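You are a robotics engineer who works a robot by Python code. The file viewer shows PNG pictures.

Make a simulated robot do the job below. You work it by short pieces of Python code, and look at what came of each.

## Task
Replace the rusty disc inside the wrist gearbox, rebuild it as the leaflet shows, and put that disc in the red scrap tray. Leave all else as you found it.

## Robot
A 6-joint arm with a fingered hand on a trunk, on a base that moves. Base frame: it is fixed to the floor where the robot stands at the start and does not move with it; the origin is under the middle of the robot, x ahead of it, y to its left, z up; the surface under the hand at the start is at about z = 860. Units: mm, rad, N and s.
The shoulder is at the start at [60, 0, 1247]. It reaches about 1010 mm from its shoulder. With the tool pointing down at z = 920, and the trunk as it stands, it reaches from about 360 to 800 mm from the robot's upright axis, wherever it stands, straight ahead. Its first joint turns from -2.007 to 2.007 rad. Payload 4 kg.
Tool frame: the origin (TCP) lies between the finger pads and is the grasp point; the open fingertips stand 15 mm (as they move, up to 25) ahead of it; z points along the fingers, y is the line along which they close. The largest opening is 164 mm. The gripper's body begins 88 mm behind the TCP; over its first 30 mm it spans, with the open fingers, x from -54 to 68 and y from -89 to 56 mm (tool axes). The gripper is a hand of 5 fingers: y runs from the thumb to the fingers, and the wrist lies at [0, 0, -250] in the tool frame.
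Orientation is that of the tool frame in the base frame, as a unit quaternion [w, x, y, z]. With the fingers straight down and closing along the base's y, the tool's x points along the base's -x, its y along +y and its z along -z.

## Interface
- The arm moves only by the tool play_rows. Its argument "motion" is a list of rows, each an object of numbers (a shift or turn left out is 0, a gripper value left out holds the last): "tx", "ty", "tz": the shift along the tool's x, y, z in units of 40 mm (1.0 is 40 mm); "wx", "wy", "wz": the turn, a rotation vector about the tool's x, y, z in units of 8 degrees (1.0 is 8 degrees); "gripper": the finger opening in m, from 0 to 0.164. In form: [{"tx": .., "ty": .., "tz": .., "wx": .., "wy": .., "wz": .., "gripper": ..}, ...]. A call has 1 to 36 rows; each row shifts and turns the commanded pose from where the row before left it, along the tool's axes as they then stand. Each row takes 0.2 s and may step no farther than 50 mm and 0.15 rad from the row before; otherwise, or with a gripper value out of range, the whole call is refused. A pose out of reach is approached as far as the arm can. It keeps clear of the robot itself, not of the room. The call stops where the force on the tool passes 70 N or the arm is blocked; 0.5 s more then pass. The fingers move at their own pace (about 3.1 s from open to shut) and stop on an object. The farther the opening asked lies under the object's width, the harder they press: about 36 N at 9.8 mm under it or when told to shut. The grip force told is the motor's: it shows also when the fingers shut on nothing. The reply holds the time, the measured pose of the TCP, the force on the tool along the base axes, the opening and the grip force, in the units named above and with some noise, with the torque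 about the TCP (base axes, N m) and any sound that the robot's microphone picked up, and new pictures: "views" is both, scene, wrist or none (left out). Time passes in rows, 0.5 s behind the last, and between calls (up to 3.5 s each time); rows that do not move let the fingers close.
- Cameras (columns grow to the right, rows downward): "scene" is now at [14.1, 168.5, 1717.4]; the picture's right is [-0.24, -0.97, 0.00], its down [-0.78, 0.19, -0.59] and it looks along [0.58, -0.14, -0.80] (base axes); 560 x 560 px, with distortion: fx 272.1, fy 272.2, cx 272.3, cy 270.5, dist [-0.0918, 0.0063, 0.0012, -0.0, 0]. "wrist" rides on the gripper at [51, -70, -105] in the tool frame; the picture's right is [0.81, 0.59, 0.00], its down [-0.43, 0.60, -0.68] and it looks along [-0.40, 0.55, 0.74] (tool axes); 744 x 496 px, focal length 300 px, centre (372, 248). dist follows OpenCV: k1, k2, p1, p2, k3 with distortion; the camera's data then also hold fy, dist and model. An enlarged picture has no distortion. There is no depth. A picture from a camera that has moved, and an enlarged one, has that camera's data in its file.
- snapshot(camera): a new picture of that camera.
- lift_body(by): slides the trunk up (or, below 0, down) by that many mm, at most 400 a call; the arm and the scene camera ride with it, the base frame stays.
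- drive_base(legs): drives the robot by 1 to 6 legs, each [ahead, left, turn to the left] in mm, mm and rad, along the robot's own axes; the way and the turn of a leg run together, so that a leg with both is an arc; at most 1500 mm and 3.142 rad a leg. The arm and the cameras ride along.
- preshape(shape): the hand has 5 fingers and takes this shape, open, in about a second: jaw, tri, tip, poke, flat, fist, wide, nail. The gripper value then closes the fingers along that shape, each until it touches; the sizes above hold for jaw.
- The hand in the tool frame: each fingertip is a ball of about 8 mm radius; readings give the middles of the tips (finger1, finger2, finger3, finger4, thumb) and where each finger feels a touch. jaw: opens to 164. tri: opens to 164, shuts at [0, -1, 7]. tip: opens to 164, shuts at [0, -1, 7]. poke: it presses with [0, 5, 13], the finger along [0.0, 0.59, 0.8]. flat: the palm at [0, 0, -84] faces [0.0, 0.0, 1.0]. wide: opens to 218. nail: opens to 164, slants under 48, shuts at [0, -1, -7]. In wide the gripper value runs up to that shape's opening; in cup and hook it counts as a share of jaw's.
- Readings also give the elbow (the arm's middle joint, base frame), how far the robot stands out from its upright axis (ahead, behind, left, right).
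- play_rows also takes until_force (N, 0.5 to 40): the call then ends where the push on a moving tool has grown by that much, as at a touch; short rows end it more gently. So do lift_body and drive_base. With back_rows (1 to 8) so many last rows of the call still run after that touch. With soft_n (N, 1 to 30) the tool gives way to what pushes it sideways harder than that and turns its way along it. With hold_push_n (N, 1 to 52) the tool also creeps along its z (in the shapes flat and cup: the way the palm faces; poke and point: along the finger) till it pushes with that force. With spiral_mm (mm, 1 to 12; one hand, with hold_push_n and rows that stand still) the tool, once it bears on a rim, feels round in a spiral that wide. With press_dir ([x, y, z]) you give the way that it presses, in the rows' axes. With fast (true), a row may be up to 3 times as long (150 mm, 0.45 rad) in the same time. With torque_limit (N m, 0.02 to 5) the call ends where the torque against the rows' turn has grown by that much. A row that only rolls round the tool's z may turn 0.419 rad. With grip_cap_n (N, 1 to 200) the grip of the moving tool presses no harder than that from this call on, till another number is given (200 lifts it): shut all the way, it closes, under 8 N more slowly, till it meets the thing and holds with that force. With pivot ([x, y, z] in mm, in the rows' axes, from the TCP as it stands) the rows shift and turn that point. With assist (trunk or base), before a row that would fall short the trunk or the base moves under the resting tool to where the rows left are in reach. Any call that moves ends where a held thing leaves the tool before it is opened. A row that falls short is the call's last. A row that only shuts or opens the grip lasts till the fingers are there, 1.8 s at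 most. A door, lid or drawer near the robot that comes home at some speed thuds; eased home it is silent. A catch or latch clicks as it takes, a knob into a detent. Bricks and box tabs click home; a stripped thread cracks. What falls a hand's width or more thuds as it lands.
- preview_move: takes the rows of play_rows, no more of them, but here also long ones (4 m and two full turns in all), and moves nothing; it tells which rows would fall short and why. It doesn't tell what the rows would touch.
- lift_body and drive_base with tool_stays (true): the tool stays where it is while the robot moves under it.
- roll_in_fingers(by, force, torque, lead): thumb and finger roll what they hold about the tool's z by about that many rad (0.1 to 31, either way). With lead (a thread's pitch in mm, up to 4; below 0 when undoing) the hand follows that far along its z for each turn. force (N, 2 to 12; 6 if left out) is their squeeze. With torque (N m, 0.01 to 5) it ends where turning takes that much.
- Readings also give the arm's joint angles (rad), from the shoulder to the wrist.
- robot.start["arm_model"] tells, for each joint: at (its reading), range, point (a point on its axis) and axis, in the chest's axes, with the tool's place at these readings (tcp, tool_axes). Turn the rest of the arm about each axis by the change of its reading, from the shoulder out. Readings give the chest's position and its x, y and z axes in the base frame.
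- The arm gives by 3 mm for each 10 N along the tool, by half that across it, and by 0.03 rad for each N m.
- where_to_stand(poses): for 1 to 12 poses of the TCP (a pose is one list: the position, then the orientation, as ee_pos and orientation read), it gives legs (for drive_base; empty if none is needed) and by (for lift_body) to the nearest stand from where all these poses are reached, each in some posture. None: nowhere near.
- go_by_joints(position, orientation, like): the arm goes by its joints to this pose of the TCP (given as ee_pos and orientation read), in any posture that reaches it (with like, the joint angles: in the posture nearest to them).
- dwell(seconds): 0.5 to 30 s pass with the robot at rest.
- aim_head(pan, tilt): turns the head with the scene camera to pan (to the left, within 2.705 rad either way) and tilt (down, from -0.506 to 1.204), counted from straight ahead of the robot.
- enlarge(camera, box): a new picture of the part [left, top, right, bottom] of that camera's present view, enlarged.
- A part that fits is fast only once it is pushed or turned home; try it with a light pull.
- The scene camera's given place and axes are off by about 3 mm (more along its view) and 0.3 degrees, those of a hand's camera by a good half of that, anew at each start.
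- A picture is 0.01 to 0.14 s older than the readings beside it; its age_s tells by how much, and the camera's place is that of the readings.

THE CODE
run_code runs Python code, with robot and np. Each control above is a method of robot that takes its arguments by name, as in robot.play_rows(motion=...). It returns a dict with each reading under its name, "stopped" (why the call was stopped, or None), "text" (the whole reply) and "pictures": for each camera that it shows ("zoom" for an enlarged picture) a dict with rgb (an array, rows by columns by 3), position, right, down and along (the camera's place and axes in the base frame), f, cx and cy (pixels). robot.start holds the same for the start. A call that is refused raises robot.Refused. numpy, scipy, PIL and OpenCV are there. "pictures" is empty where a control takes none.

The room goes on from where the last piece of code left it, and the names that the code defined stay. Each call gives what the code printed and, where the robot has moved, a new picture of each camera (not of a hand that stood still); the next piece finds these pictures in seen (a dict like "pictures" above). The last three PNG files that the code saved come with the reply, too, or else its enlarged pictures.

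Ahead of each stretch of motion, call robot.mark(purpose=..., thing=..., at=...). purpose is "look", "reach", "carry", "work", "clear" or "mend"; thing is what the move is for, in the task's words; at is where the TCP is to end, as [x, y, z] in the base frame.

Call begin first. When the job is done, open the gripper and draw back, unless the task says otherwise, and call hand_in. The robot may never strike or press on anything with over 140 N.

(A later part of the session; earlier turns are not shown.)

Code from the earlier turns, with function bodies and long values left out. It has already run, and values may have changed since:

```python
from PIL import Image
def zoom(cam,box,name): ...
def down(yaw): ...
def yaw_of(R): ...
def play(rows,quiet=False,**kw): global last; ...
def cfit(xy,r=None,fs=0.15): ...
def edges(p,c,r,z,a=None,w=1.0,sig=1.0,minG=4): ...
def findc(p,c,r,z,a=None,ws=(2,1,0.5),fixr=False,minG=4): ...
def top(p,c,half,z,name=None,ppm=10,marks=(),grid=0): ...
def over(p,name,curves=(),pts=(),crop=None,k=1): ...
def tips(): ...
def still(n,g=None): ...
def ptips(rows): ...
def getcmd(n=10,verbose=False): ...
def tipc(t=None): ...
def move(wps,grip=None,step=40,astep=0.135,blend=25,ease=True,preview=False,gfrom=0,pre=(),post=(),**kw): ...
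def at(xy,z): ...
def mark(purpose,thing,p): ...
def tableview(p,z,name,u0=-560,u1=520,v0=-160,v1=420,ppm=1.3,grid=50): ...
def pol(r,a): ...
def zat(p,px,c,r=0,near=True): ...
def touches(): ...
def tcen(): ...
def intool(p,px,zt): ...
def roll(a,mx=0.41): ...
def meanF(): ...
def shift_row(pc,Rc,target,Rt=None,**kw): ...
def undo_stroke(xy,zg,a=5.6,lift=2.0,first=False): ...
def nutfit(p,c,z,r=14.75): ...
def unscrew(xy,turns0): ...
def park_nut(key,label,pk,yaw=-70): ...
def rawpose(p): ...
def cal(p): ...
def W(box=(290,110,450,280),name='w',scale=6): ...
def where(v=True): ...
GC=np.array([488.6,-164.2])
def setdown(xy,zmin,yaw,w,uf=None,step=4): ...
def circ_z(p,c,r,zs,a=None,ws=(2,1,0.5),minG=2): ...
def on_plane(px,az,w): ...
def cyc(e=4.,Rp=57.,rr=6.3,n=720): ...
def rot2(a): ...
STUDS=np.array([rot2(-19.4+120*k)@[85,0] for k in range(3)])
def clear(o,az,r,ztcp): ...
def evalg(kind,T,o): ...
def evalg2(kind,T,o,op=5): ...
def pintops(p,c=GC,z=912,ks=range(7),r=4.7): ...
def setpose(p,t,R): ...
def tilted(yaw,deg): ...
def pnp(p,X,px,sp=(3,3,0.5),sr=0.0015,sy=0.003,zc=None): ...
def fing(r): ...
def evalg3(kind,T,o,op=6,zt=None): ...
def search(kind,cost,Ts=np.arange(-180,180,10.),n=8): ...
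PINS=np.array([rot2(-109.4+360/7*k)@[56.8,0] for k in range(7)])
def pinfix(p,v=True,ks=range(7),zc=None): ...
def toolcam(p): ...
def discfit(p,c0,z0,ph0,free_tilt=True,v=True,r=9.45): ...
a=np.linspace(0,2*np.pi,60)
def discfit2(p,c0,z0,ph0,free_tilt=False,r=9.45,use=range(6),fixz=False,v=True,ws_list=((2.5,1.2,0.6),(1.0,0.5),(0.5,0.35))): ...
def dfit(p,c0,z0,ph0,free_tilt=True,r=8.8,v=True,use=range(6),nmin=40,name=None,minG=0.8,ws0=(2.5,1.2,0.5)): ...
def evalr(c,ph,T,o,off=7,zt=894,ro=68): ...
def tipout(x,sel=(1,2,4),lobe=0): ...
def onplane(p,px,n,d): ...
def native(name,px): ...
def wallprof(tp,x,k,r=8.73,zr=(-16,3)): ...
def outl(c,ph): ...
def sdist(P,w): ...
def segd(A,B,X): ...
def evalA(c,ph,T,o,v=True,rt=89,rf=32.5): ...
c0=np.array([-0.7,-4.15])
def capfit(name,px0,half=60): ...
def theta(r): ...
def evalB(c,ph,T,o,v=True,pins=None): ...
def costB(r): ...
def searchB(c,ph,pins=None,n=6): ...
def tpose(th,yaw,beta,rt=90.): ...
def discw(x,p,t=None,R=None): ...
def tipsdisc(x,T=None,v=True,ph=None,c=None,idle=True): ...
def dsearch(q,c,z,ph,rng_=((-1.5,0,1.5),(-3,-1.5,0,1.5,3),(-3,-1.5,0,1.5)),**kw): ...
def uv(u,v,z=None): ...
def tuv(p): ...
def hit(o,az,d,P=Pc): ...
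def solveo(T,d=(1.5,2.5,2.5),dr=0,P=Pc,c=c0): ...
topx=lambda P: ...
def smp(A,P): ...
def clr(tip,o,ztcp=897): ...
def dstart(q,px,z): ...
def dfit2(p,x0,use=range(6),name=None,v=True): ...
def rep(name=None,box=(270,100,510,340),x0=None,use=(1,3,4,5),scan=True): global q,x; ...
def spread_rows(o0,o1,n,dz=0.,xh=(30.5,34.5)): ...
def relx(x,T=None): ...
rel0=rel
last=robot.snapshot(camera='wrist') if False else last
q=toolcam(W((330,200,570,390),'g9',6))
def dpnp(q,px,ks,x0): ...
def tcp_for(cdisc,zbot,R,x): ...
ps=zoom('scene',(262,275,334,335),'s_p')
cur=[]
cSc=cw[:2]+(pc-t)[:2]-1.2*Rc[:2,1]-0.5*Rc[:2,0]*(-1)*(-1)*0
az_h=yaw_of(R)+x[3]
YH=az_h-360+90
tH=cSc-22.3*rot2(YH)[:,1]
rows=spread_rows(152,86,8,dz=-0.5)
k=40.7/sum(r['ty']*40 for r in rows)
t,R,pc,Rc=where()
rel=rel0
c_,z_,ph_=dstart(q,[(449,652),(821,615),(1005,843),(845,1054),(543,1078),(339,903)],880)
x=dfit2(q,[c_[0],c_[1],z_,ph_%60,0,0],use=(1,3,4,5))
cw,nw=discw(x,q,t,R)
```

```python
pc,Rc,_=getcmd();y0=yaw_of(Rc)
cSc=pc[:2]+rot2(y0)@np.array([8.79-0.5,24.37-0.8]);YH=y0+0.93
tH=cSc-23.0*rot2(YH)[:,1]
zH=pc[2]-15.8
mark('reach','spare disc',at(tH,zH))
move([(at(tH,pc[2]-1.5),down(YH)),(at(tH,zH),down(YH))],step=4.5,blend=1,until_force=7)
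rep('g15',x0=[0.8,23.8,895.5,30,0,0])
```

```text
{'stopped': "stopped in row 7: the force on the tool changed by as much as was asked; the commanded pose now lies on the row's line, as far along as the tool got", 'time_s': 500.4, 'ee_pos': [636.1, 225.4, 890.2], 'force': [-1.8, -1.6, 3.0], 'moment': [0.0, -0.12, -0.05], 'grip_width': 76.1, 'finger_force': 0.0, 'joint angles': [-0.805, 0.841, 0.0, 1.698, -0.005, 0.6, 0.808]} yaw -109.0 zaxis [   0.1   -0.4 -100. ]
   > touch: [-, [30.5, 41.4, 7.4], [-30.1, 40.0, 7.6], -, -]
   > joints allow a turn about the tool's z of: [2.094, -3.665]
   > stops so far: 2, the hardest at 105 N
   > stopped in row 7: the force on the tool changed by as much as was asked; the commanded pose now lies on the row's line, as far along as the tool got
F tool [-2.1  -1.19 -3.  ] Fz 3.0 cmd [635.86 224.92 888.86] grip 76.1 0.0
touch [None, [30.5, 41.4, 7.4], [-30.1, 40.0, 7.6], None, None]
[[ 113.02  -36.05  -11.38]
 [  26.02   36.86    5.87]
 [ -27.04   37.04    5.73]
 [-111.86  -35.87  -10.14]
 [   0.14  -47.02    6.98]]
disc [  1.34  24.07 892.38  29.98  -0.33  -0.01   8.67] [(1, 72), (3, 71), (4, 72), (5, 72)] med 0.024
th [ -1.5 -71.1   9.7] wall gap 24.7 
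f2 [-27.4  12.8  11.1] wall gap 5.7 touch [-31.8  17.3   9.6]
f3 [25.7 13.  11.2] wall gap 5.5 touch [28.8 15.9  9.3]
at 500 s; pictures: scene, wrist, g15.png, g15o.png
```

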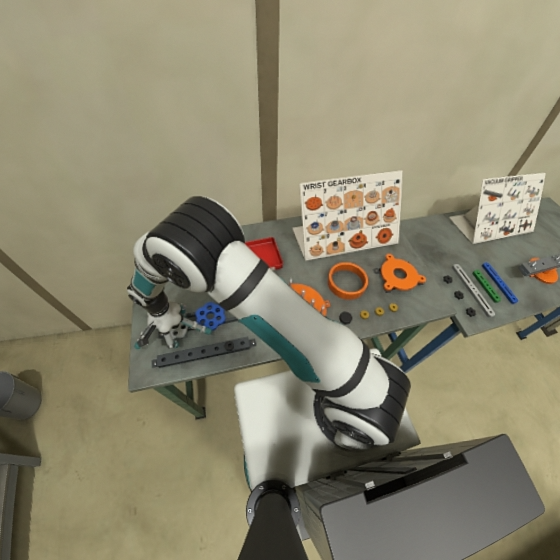

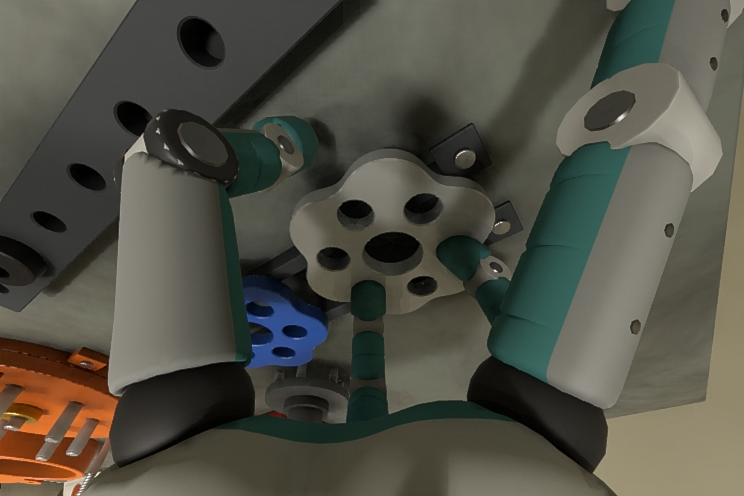

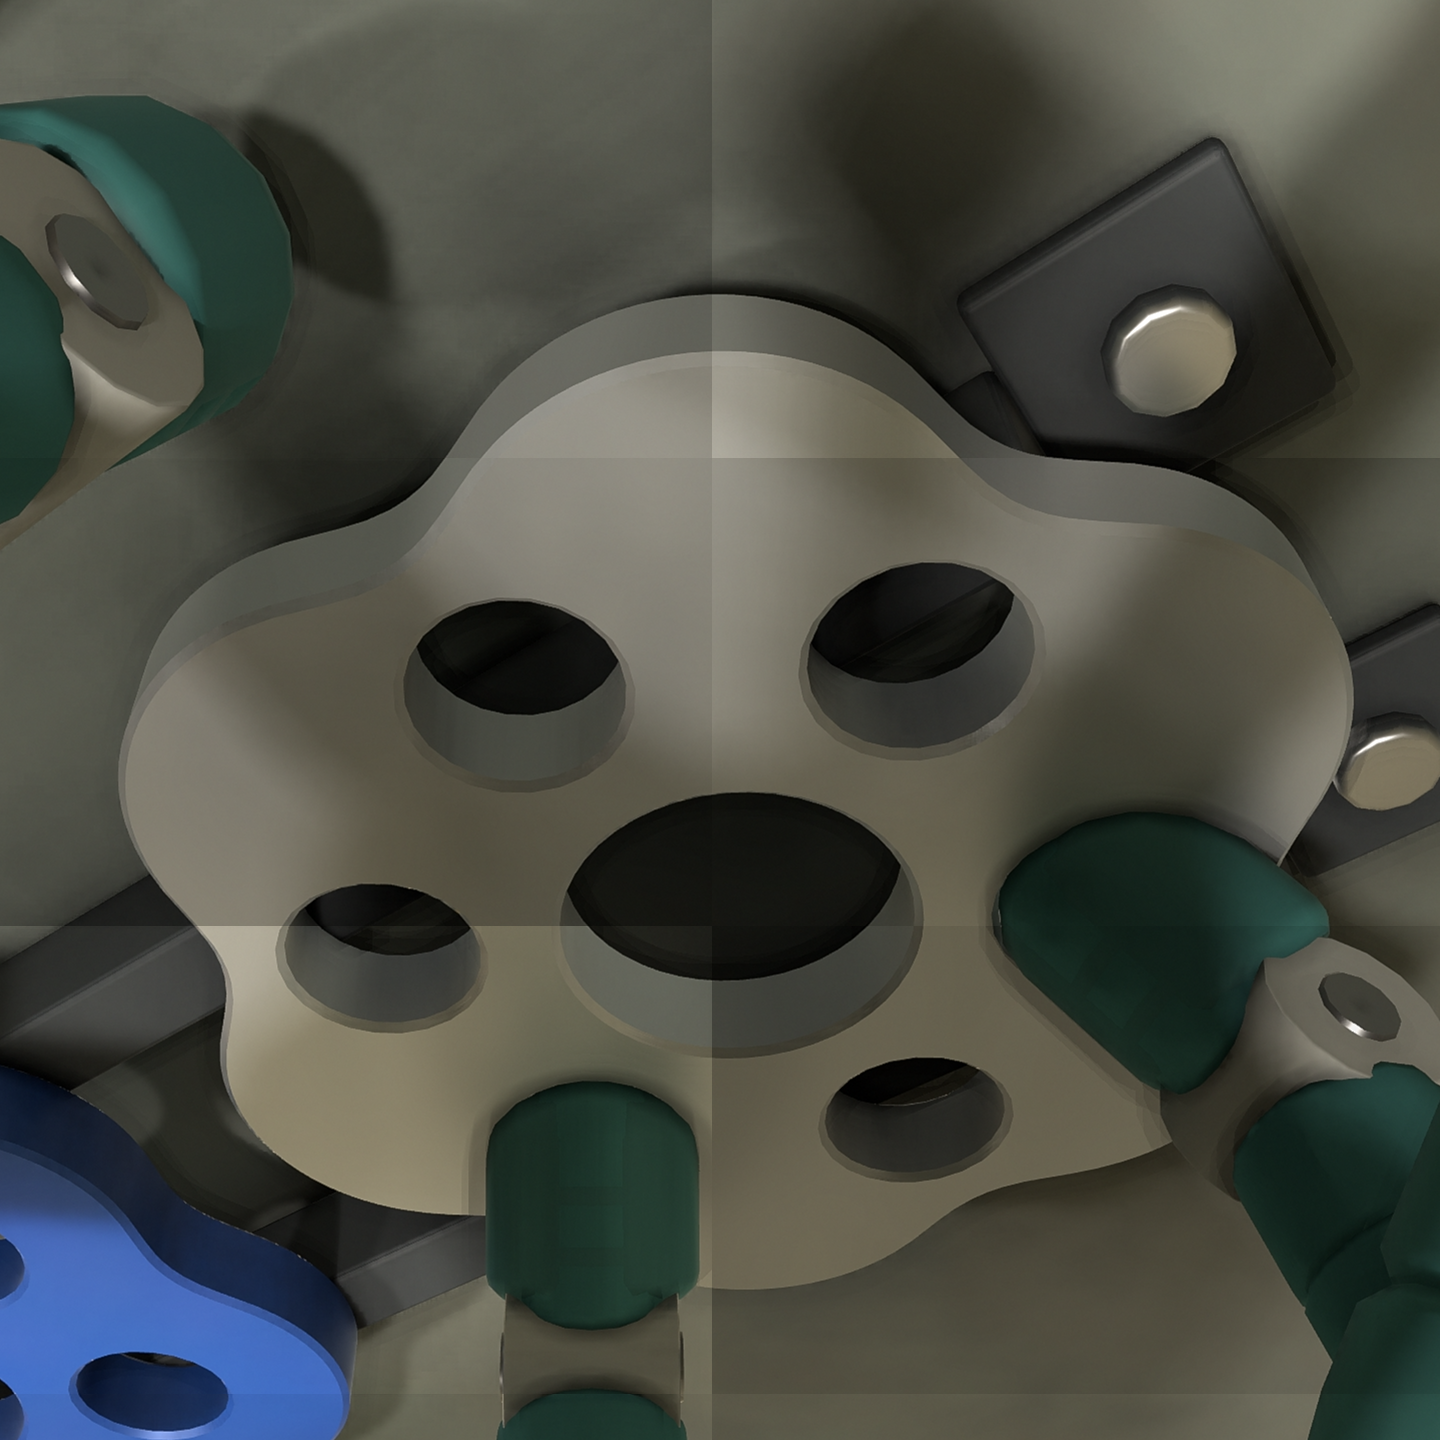

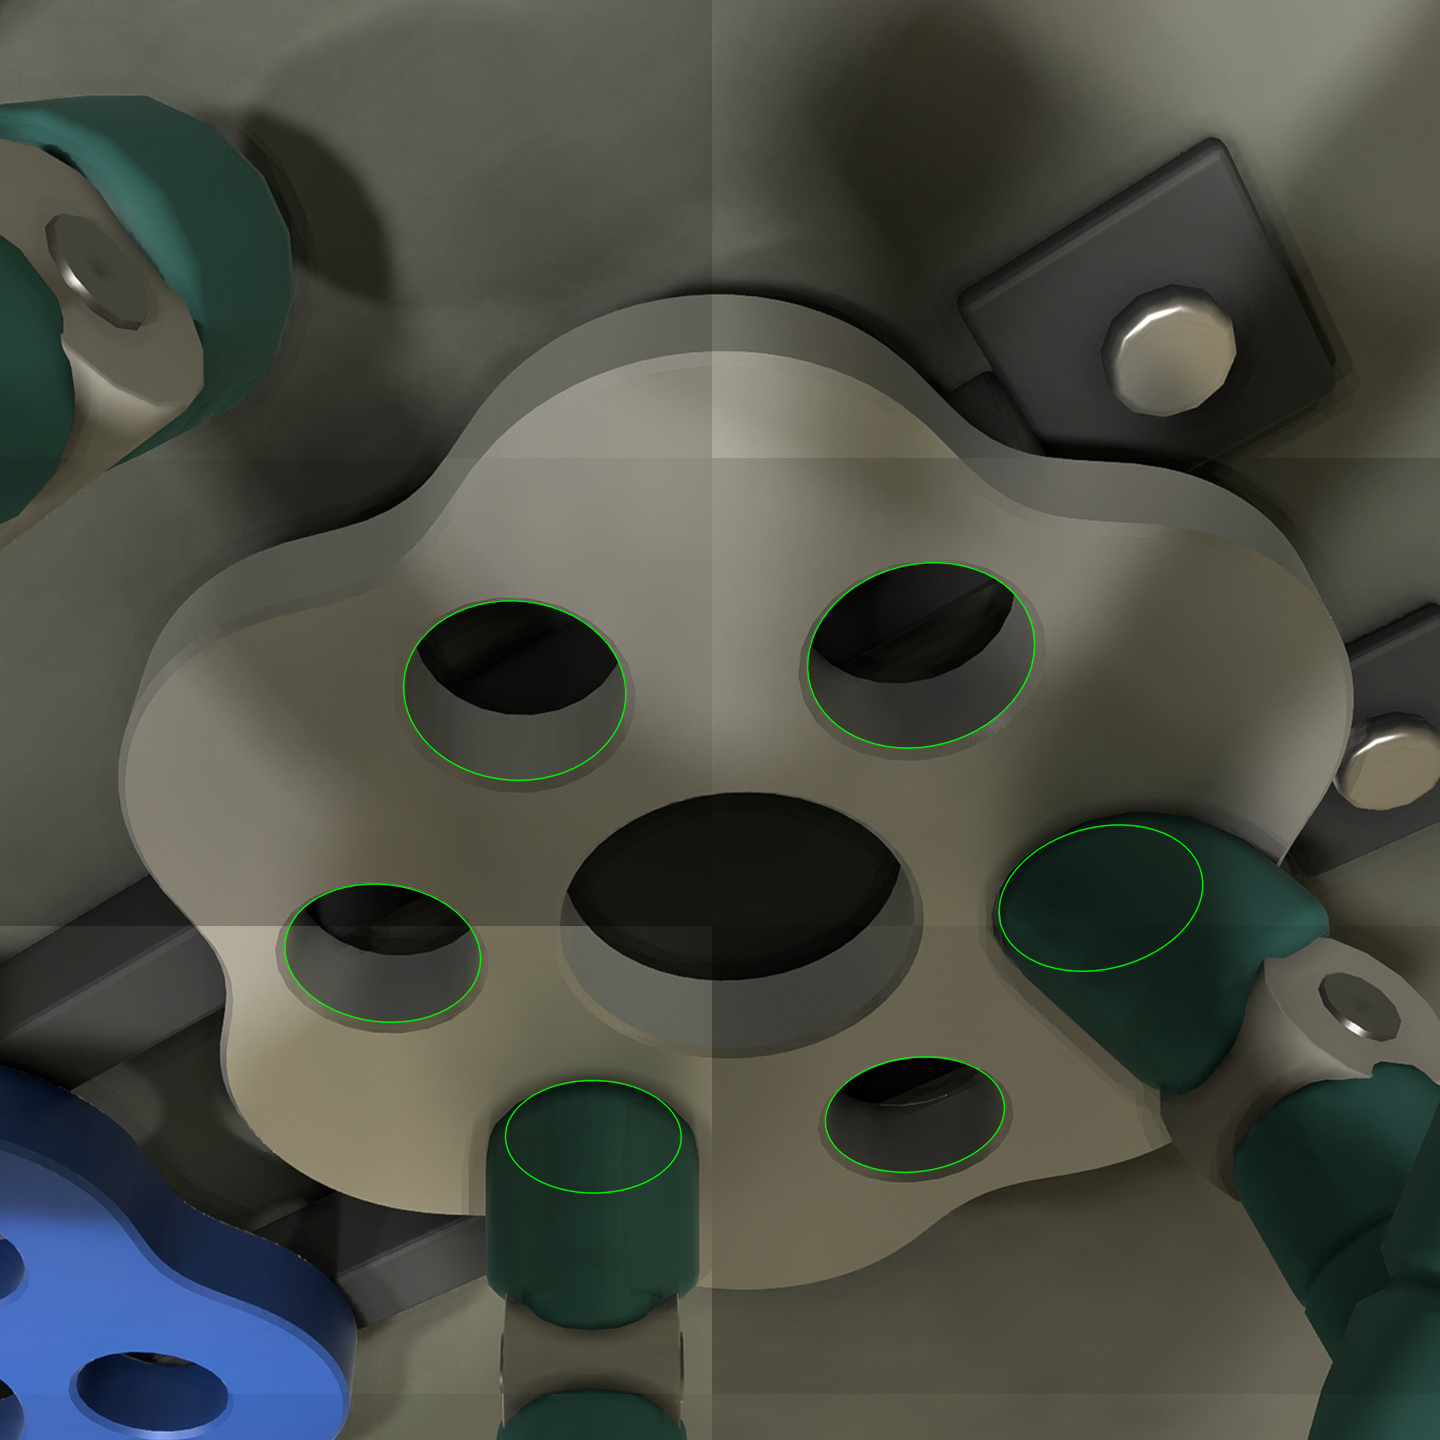

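```python
play([{'tz':1.5/40,'ty':1.0/40,'tx':-0.7/40,'gripper':0.070},{'tz':2/40,'ty':1.0/40},{'tz':2/40},{'tz':2/40},{},{},{}],until_force=16,grip_cap_n=12)
rep('g16',x0=[0.8,21,896,30,0,0])
```

```text
{'stopped': None, 'time_s': 502.3, 'ee_pos': [637.0, 224.3, 887.0], 'force': [-3.8, -0.7, 15.3], 'moment': [-0.19, -0.57, -0.03], 'grip_width': 68.8, 'finger_force': 0.0, 'joint angles': [-0.806, 0.846, 0.0, 1.698, -0.024, 0.585, 0.827]} yaw -109.0 zaxis [   1.7   -0.7 -100. ]
   > mean force: [-2.78, -0.98, 14.25]
   > touch: [-, [28.2, 38.8, 5.8], [-27.6, 38.4, 5.8], -, -]
   > joints allow a turn about the tool's z of: [2.094, -3.665]
   > stops so far: 2, the hardest at 105 N
F tool [ -1.82  -2.32 -14.25] Fz 14.25 cmd [637.61 223.58 881.67] grip 68.8 0.0
touch [None, [28.2, 38.8, 5.8], [-27.6, 38.4, 5.8], None, None]
[[ 112.01  -36.06   -9.92]
 [  25.14   34.02    7.13]
 [ -25.98   35.05    7.11]
 [-112.95  -35.95  -10.8 ]
 [  -0.01  -43.11    7.11]]
disc [  1.12  22.18 894.4   30.26   0.03   0.3    8.67] [(1, 37), (3, 68), (4, 72), (5, 72)] med 0.060
th [ -1.4 -65.3   7.8] wall gap 18.9 
f2 [-26.2  12.    7.7] wall gap 4.7 touch [-29.2  16.8   9. ]
f3 [24.9 12.8  7.8] wall gap 4.9 touch [26.6 16.1  9.1]
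at 502 s; pictures: scene, wrist, g16.png, g16o.png
```

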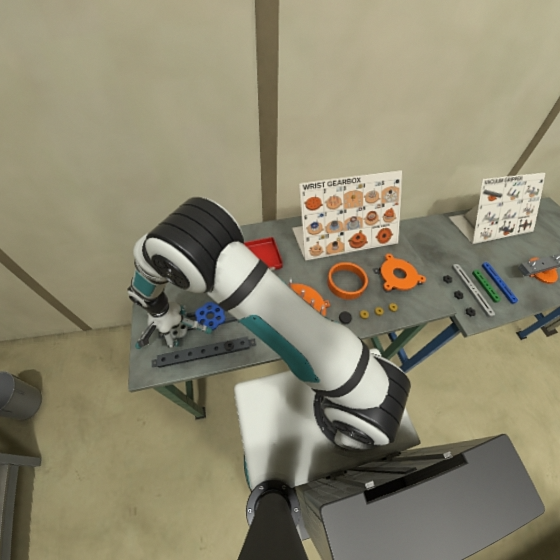

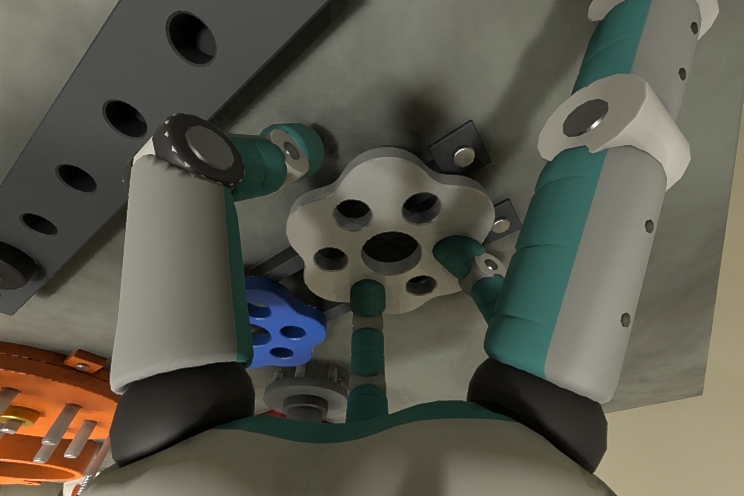

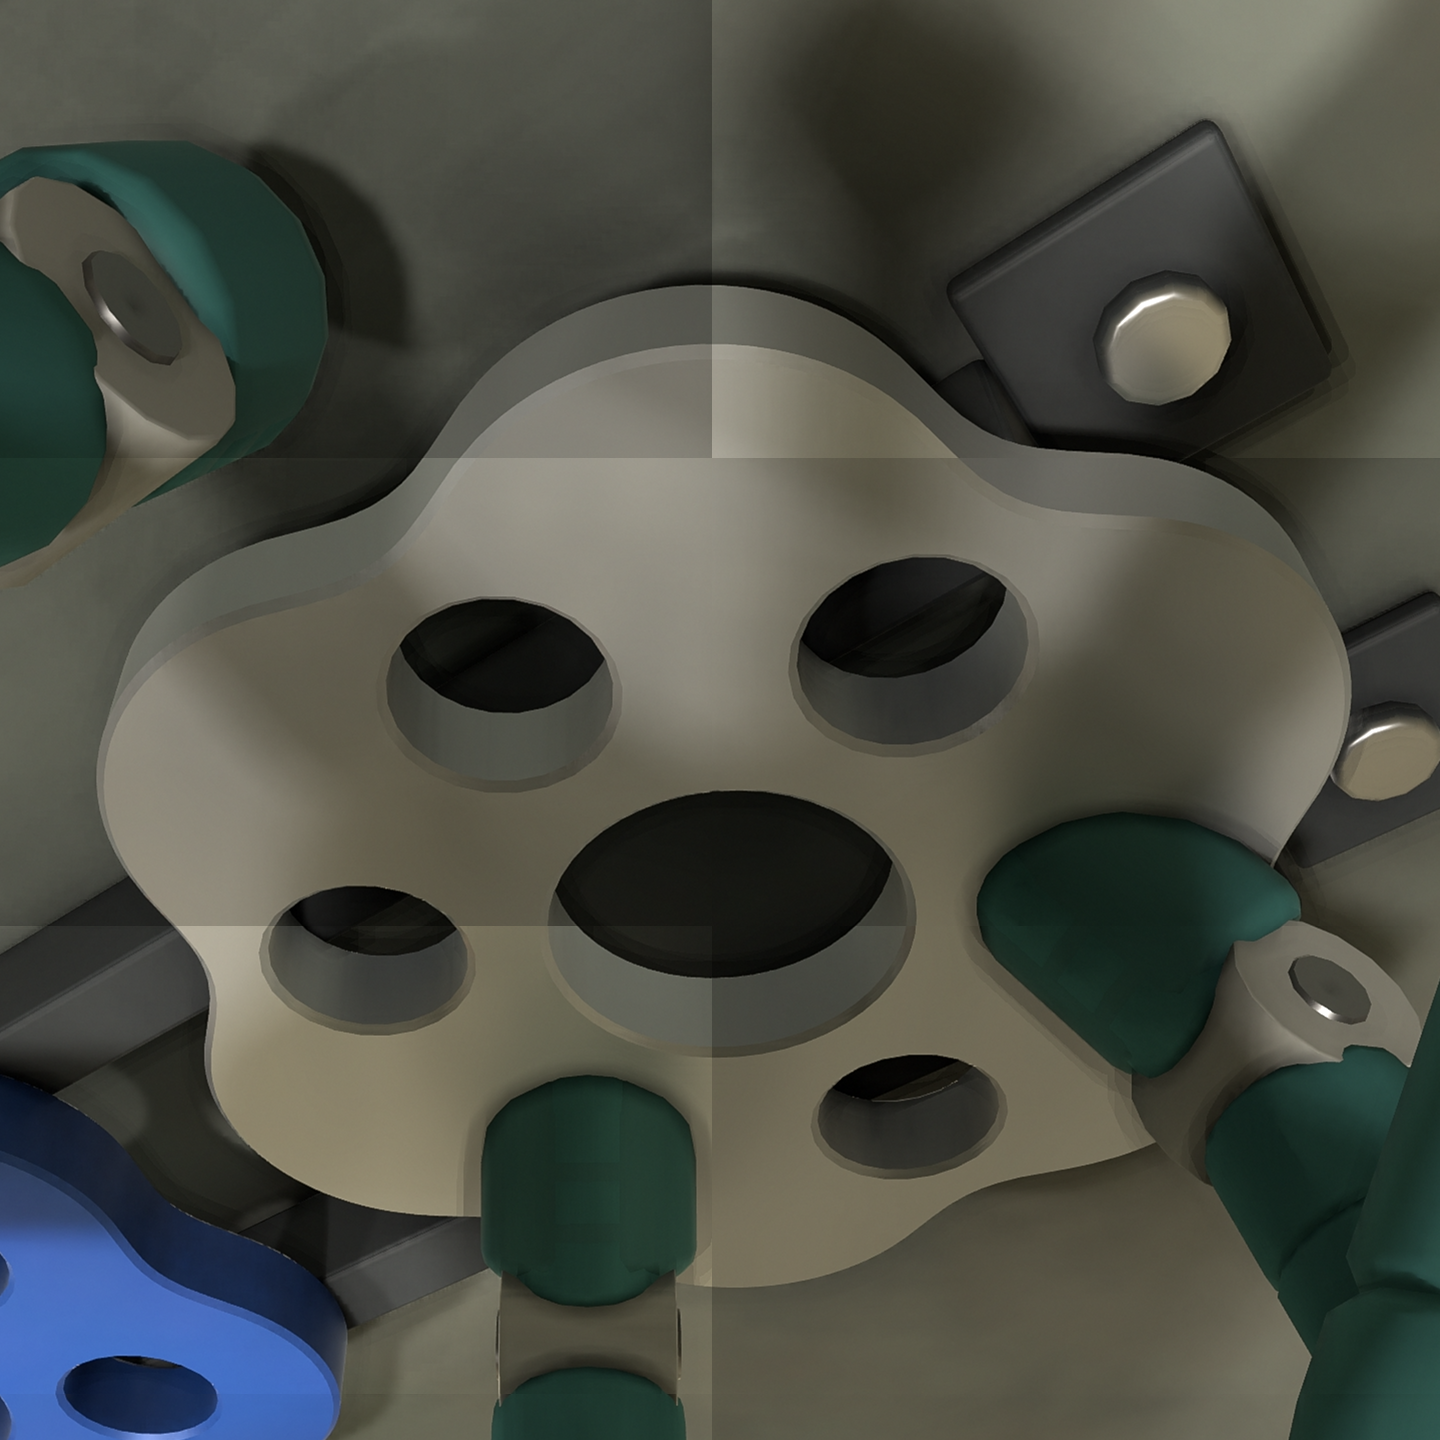

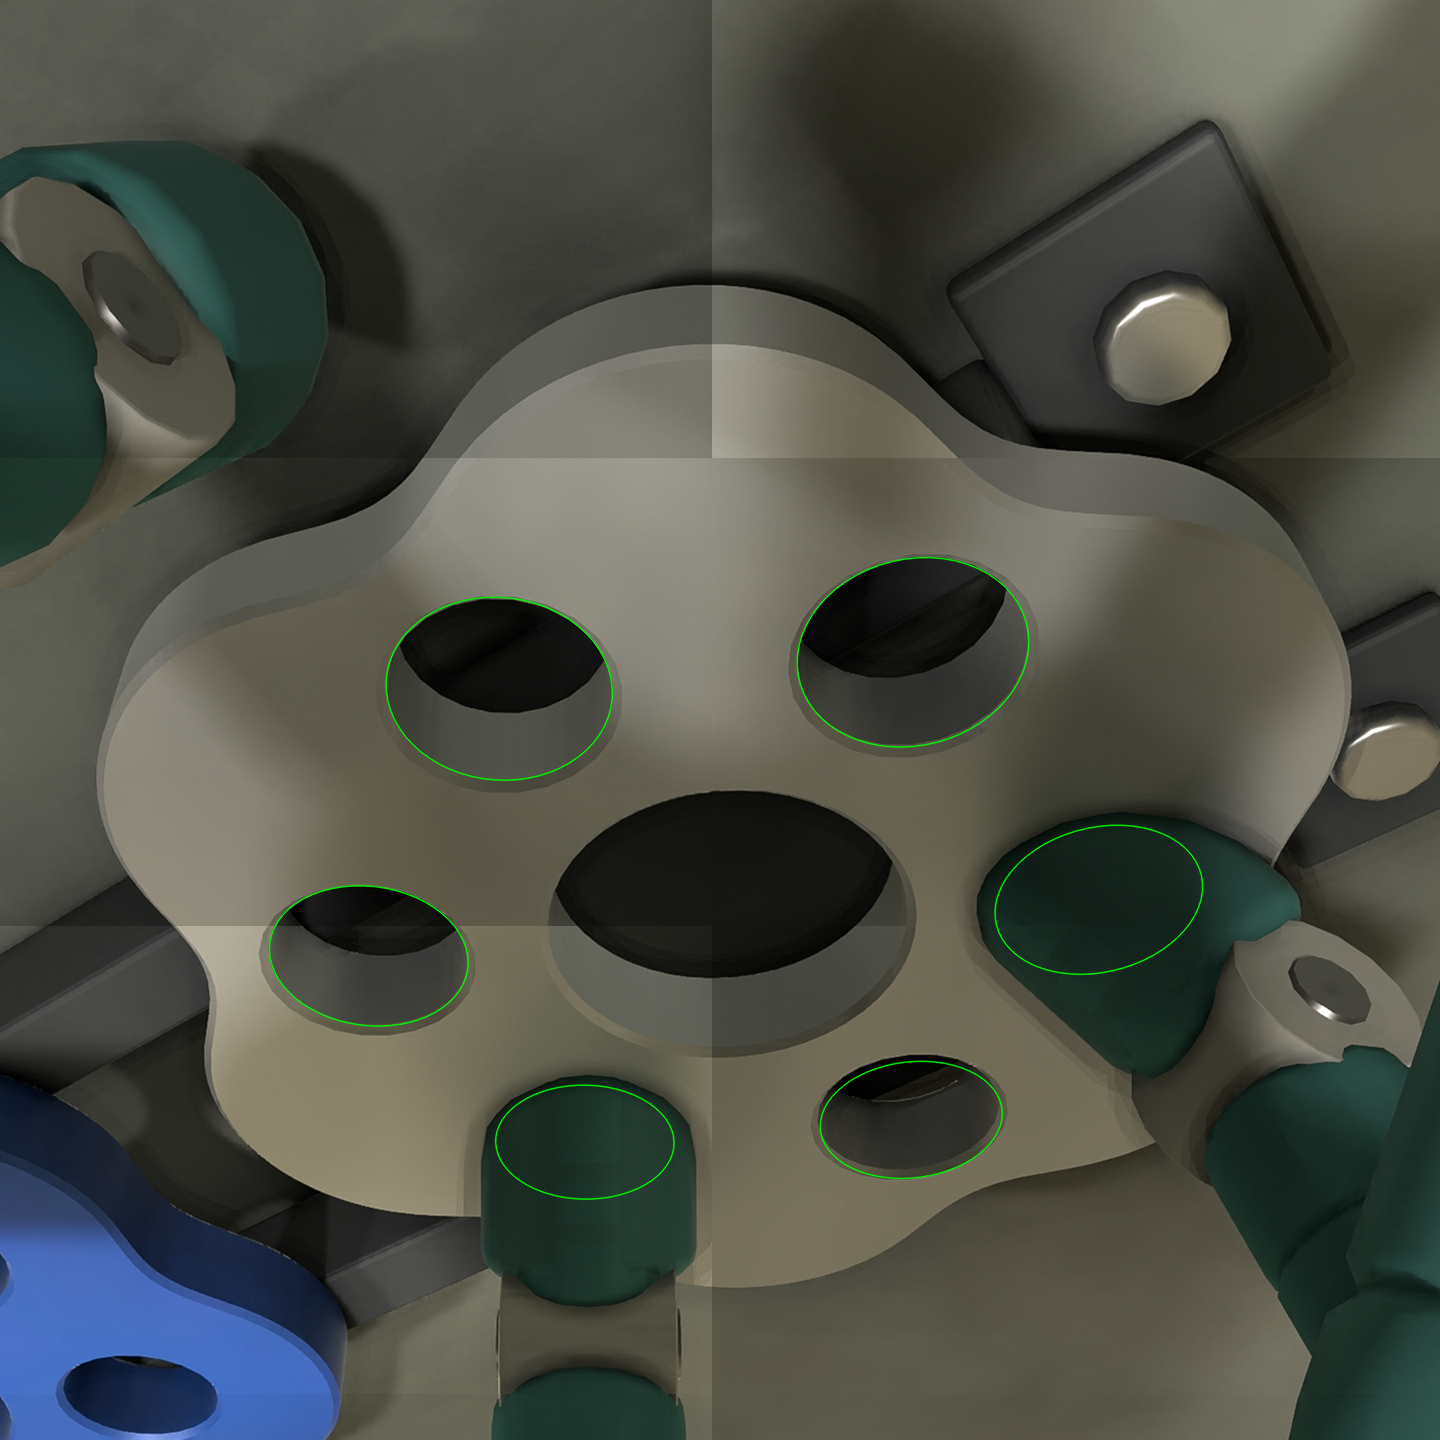

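```python
play([{'tz':-1.2/40,'wx':-1.0/8},{'tz':-1.0/40,'wx':-1.0/8,'tx':3/40},{'tx':4/40,'ty':1.5/40},{'tx':3/40,'ty':2/40,'gripper':0.046},{'ty':2/40},{},{},{},{},{}],grip_cap_n=13)
rep('g17',x0=[0.8,15,896,30,-3,0])
```

```text
{'stopped': None, 'time_s': 504.8, 'ee_pos': [645.5, 231.7, 886.8], 'force': [-0.3, -2.6, 5.5], 'moment': [-0.07, -0.22, -0.08], 'grip_width': 63.6, 'finger_force': 13.5, 'joint angles': [-0.817, 0.859, 0.0, 1.677, -0.054, 0.576, 0.86]} yaw -108.8 zaxis [  4.   -1.5 -99.9]
   > mean force: [-0.45, -2.63, 5.74]
   > touch: [-, [23.2, 32.1, 5.2], [-24.7, 31.7, 5.9], -, [2.3, -28.2, 5.1]]
   > joints allow a turn about the tool's z of: [2.094, -3.84]
   > stops so far: 2, the hardest at 105 N
F tool [-2.64  0.62 -5.72] Fz 5.74 cmd [646.07 231.33 884.01] grip 63.6 13.5
touch [None, [23.2, 32.1, 5.2], [-24.7, 31.7, 5.9], None, [2.3, -28.2, 5.1]]
[[100.06 -33.17   0.19]
 [ 22.92  30.87   4.99]
 [-27.1   31.94   5.98]
 [-91.97 -30.12   3.98]
 [ -0.03 -34.16   4.95]]
disc [  3.21  19.58 895.06  30.79  -4.22  -0.33   8.67] [(1, 44), (3, 67), (4, 72), (5, 63)] med 0.019
th [ -3.9 -53.6   7. ] wall gap 7.2 touch [ -6.2 -47.6   7.1]
f2 [-26.   11.6   9.8] wall gap 4.4 touch [-26.2  12.9   9.6]
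f3 [24.1 12.1  8.7] wall gap 3.8 touch [21.7 11.9  8.8]
at 505 s; pictures: scene, wrist, g17.png, g17o.png
```

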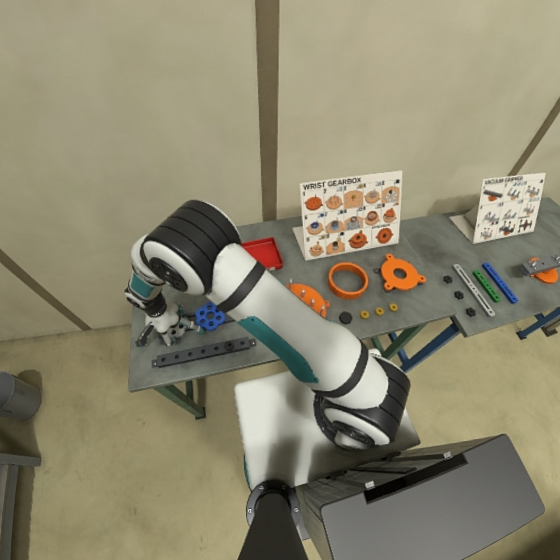

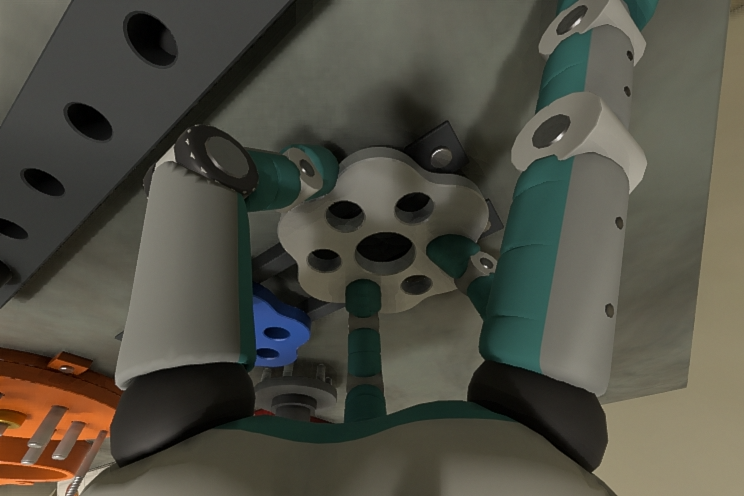

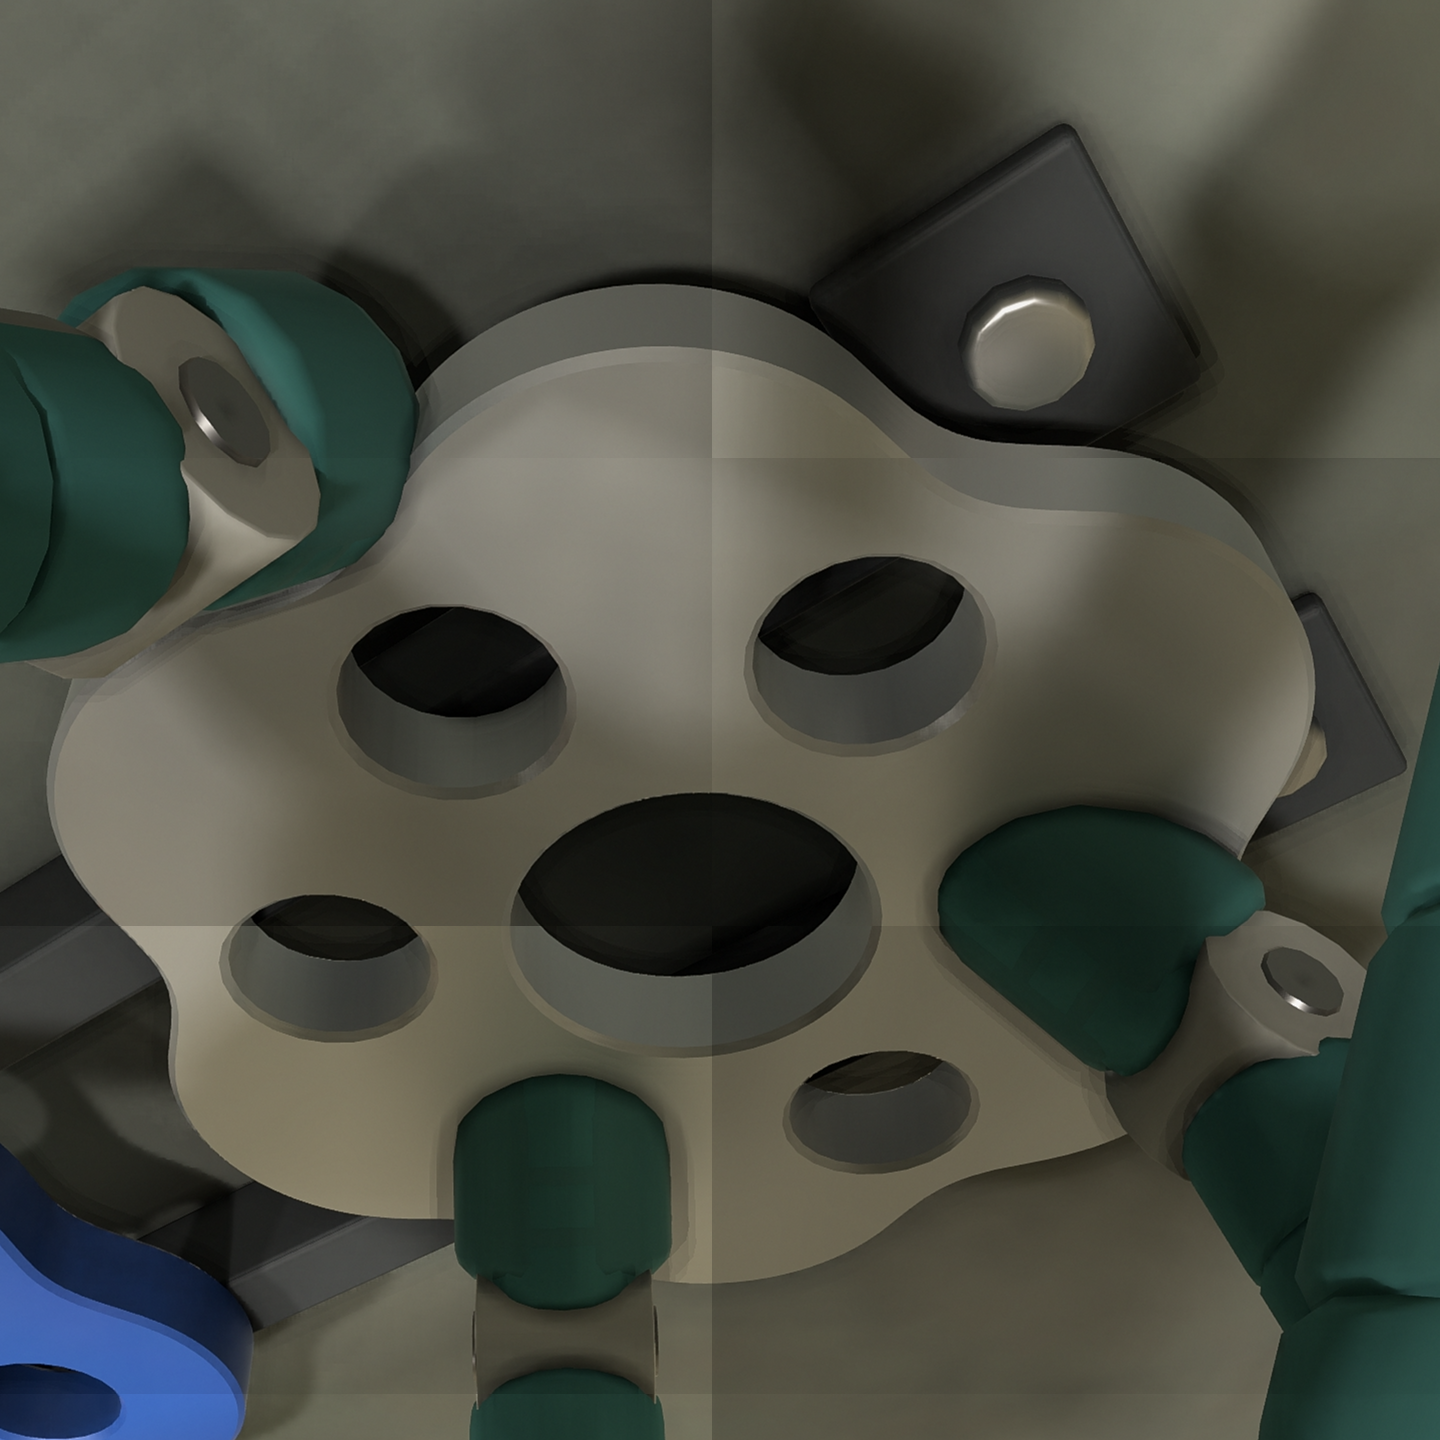

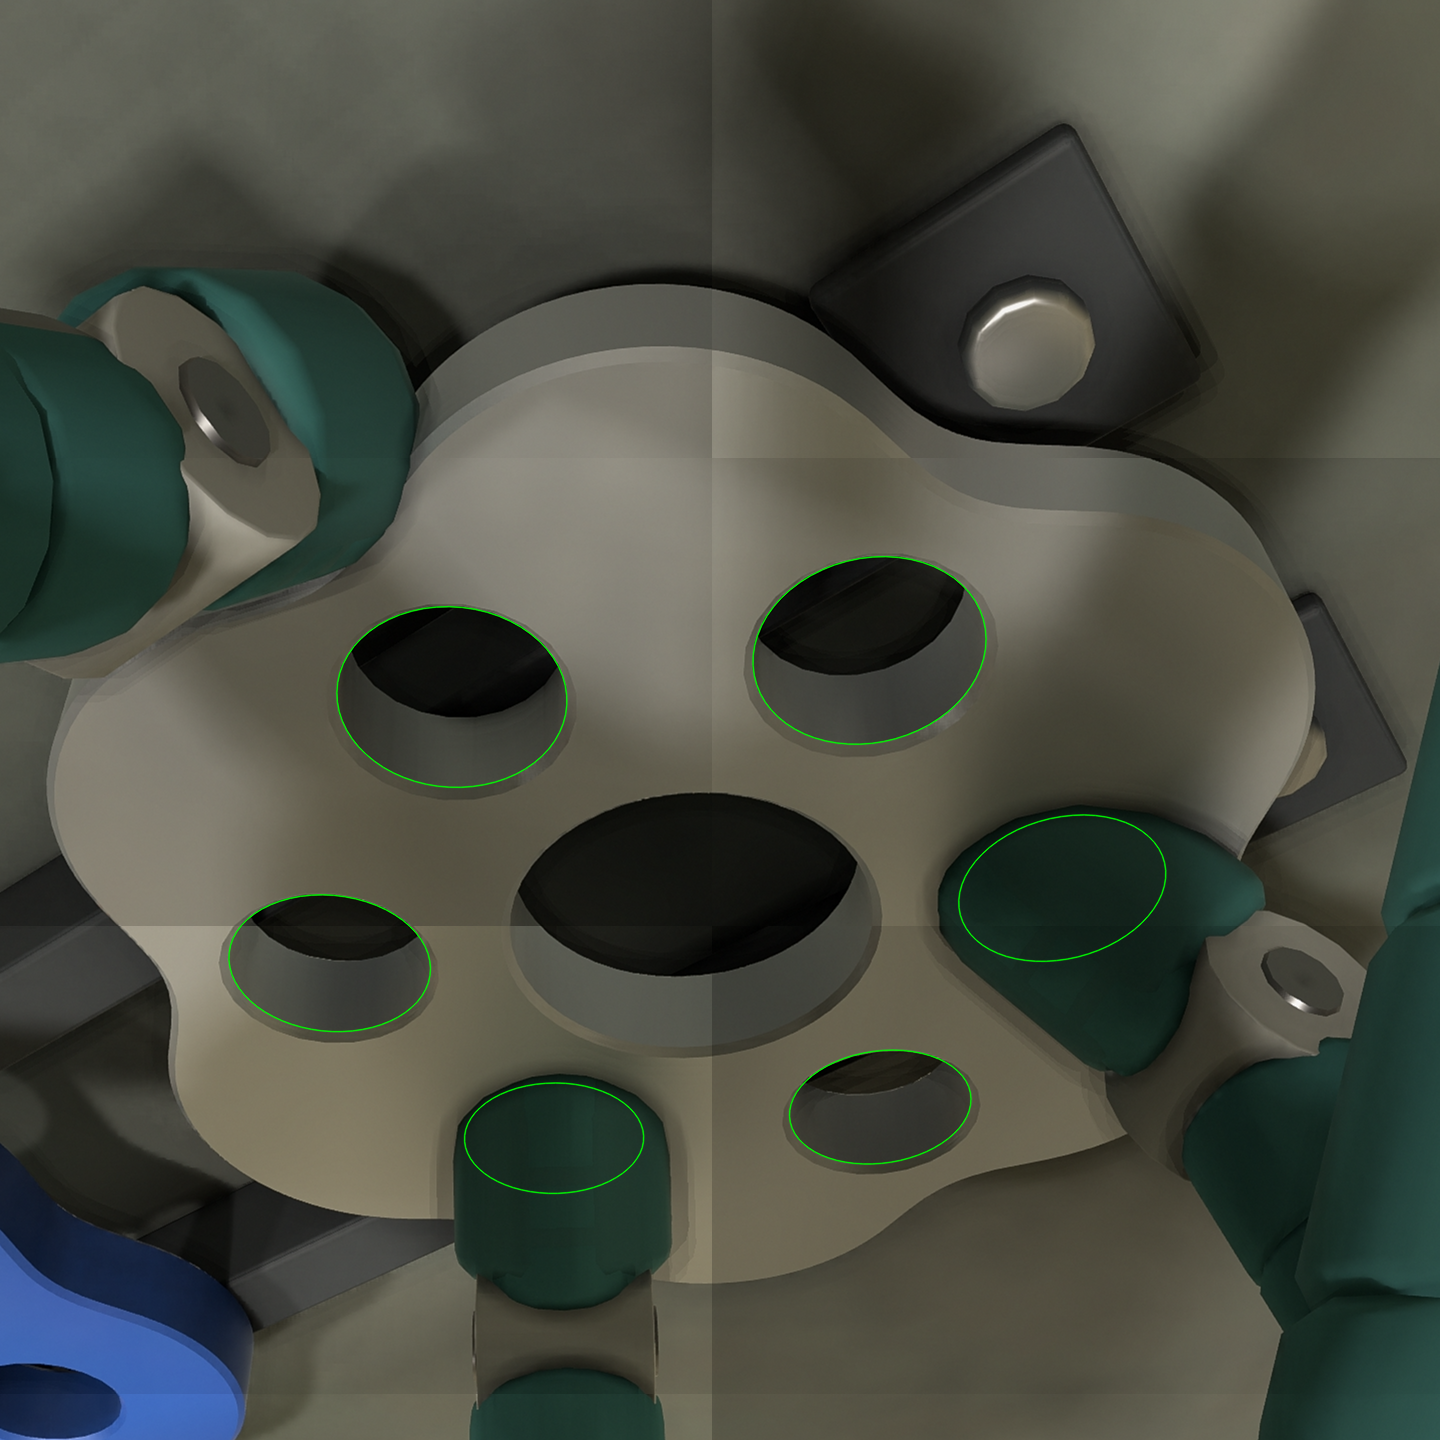

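```python
xa=x.copy()
mark('carry','spare disc',at(GC+c0+17*rot2(70.6)[:,0],897))
play([{'tz':-3/40,'tx':-0.8/40},{'tz':-4/40,'tx':-0.8/40},{'tz':-4/40},{'tz':-2/40},{},{},{},{}])
rep('g18',x0=[1.5,18,894.5,30.5,-4,0])
```

```text
{'stopped': None, 'time_s': 506.6, 'ee_pos': [643.7, 230.1, 897.8], 'force': [-0.1, -0.8, -4.2], 'moment': [0.07, 0.09, -0.06], 'grip_width': 63.5, 'finger_force': 12.8, 'joint angles': [-0.815, 0.831, 0.0, 1.689, -0.04, 0.597, 0.843]} yaw -108.6 zaxis [   2.8   -1.2 -100. ]
   > mean force: [0.13, 0.4, -4.47]
   > touch: [-, [19.4, 27.2, 4.4], [-21.9, 29.5, 5.3], -, [2.5, -28.0, 5.0]]
   > joints allow a turn about the tool's z of: [2.094, -3.84]
   > stops so far: 2, the hardest at 105 N
F tool [ 0.42 -0.16  4.47] Fz -4.47 cmd [645.05 229.93 896.99] grip 63.5 12.8
touch [None, [19.4, 27.2, 4.4], [-21.9, 29.5, 5.3], None, [2.5, -28.0, 5.0]]
[[100.05 -32.67   0.12]
 [ 22.94  31.11   4.88]
 [-26.09  31.92   6.12]
 [-88.82 -28.95   5.12]
 [ -0.08 -34.06   5.03]]
disc [  2.45  19.38 894.35  31.46  -4.72   0.31   8.67] [(1, 41), (3, 62), (4, 67), (5, 51)] med 0.017
th [ -3.7 -53.3   7.4] wall gap 6.9 touch [ -6.2 -47.2   7.7]
f2 [-25.1  12.3  10.5] wall gap 4.6 touch [-21.7   8.3  10.8]
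f3 [24.  11.9  9.5] wall gap 3.6 touch [19.7  9.6 10.2]
at 507 s; pictures: scene, wrist, g18.png, g18o.png
```

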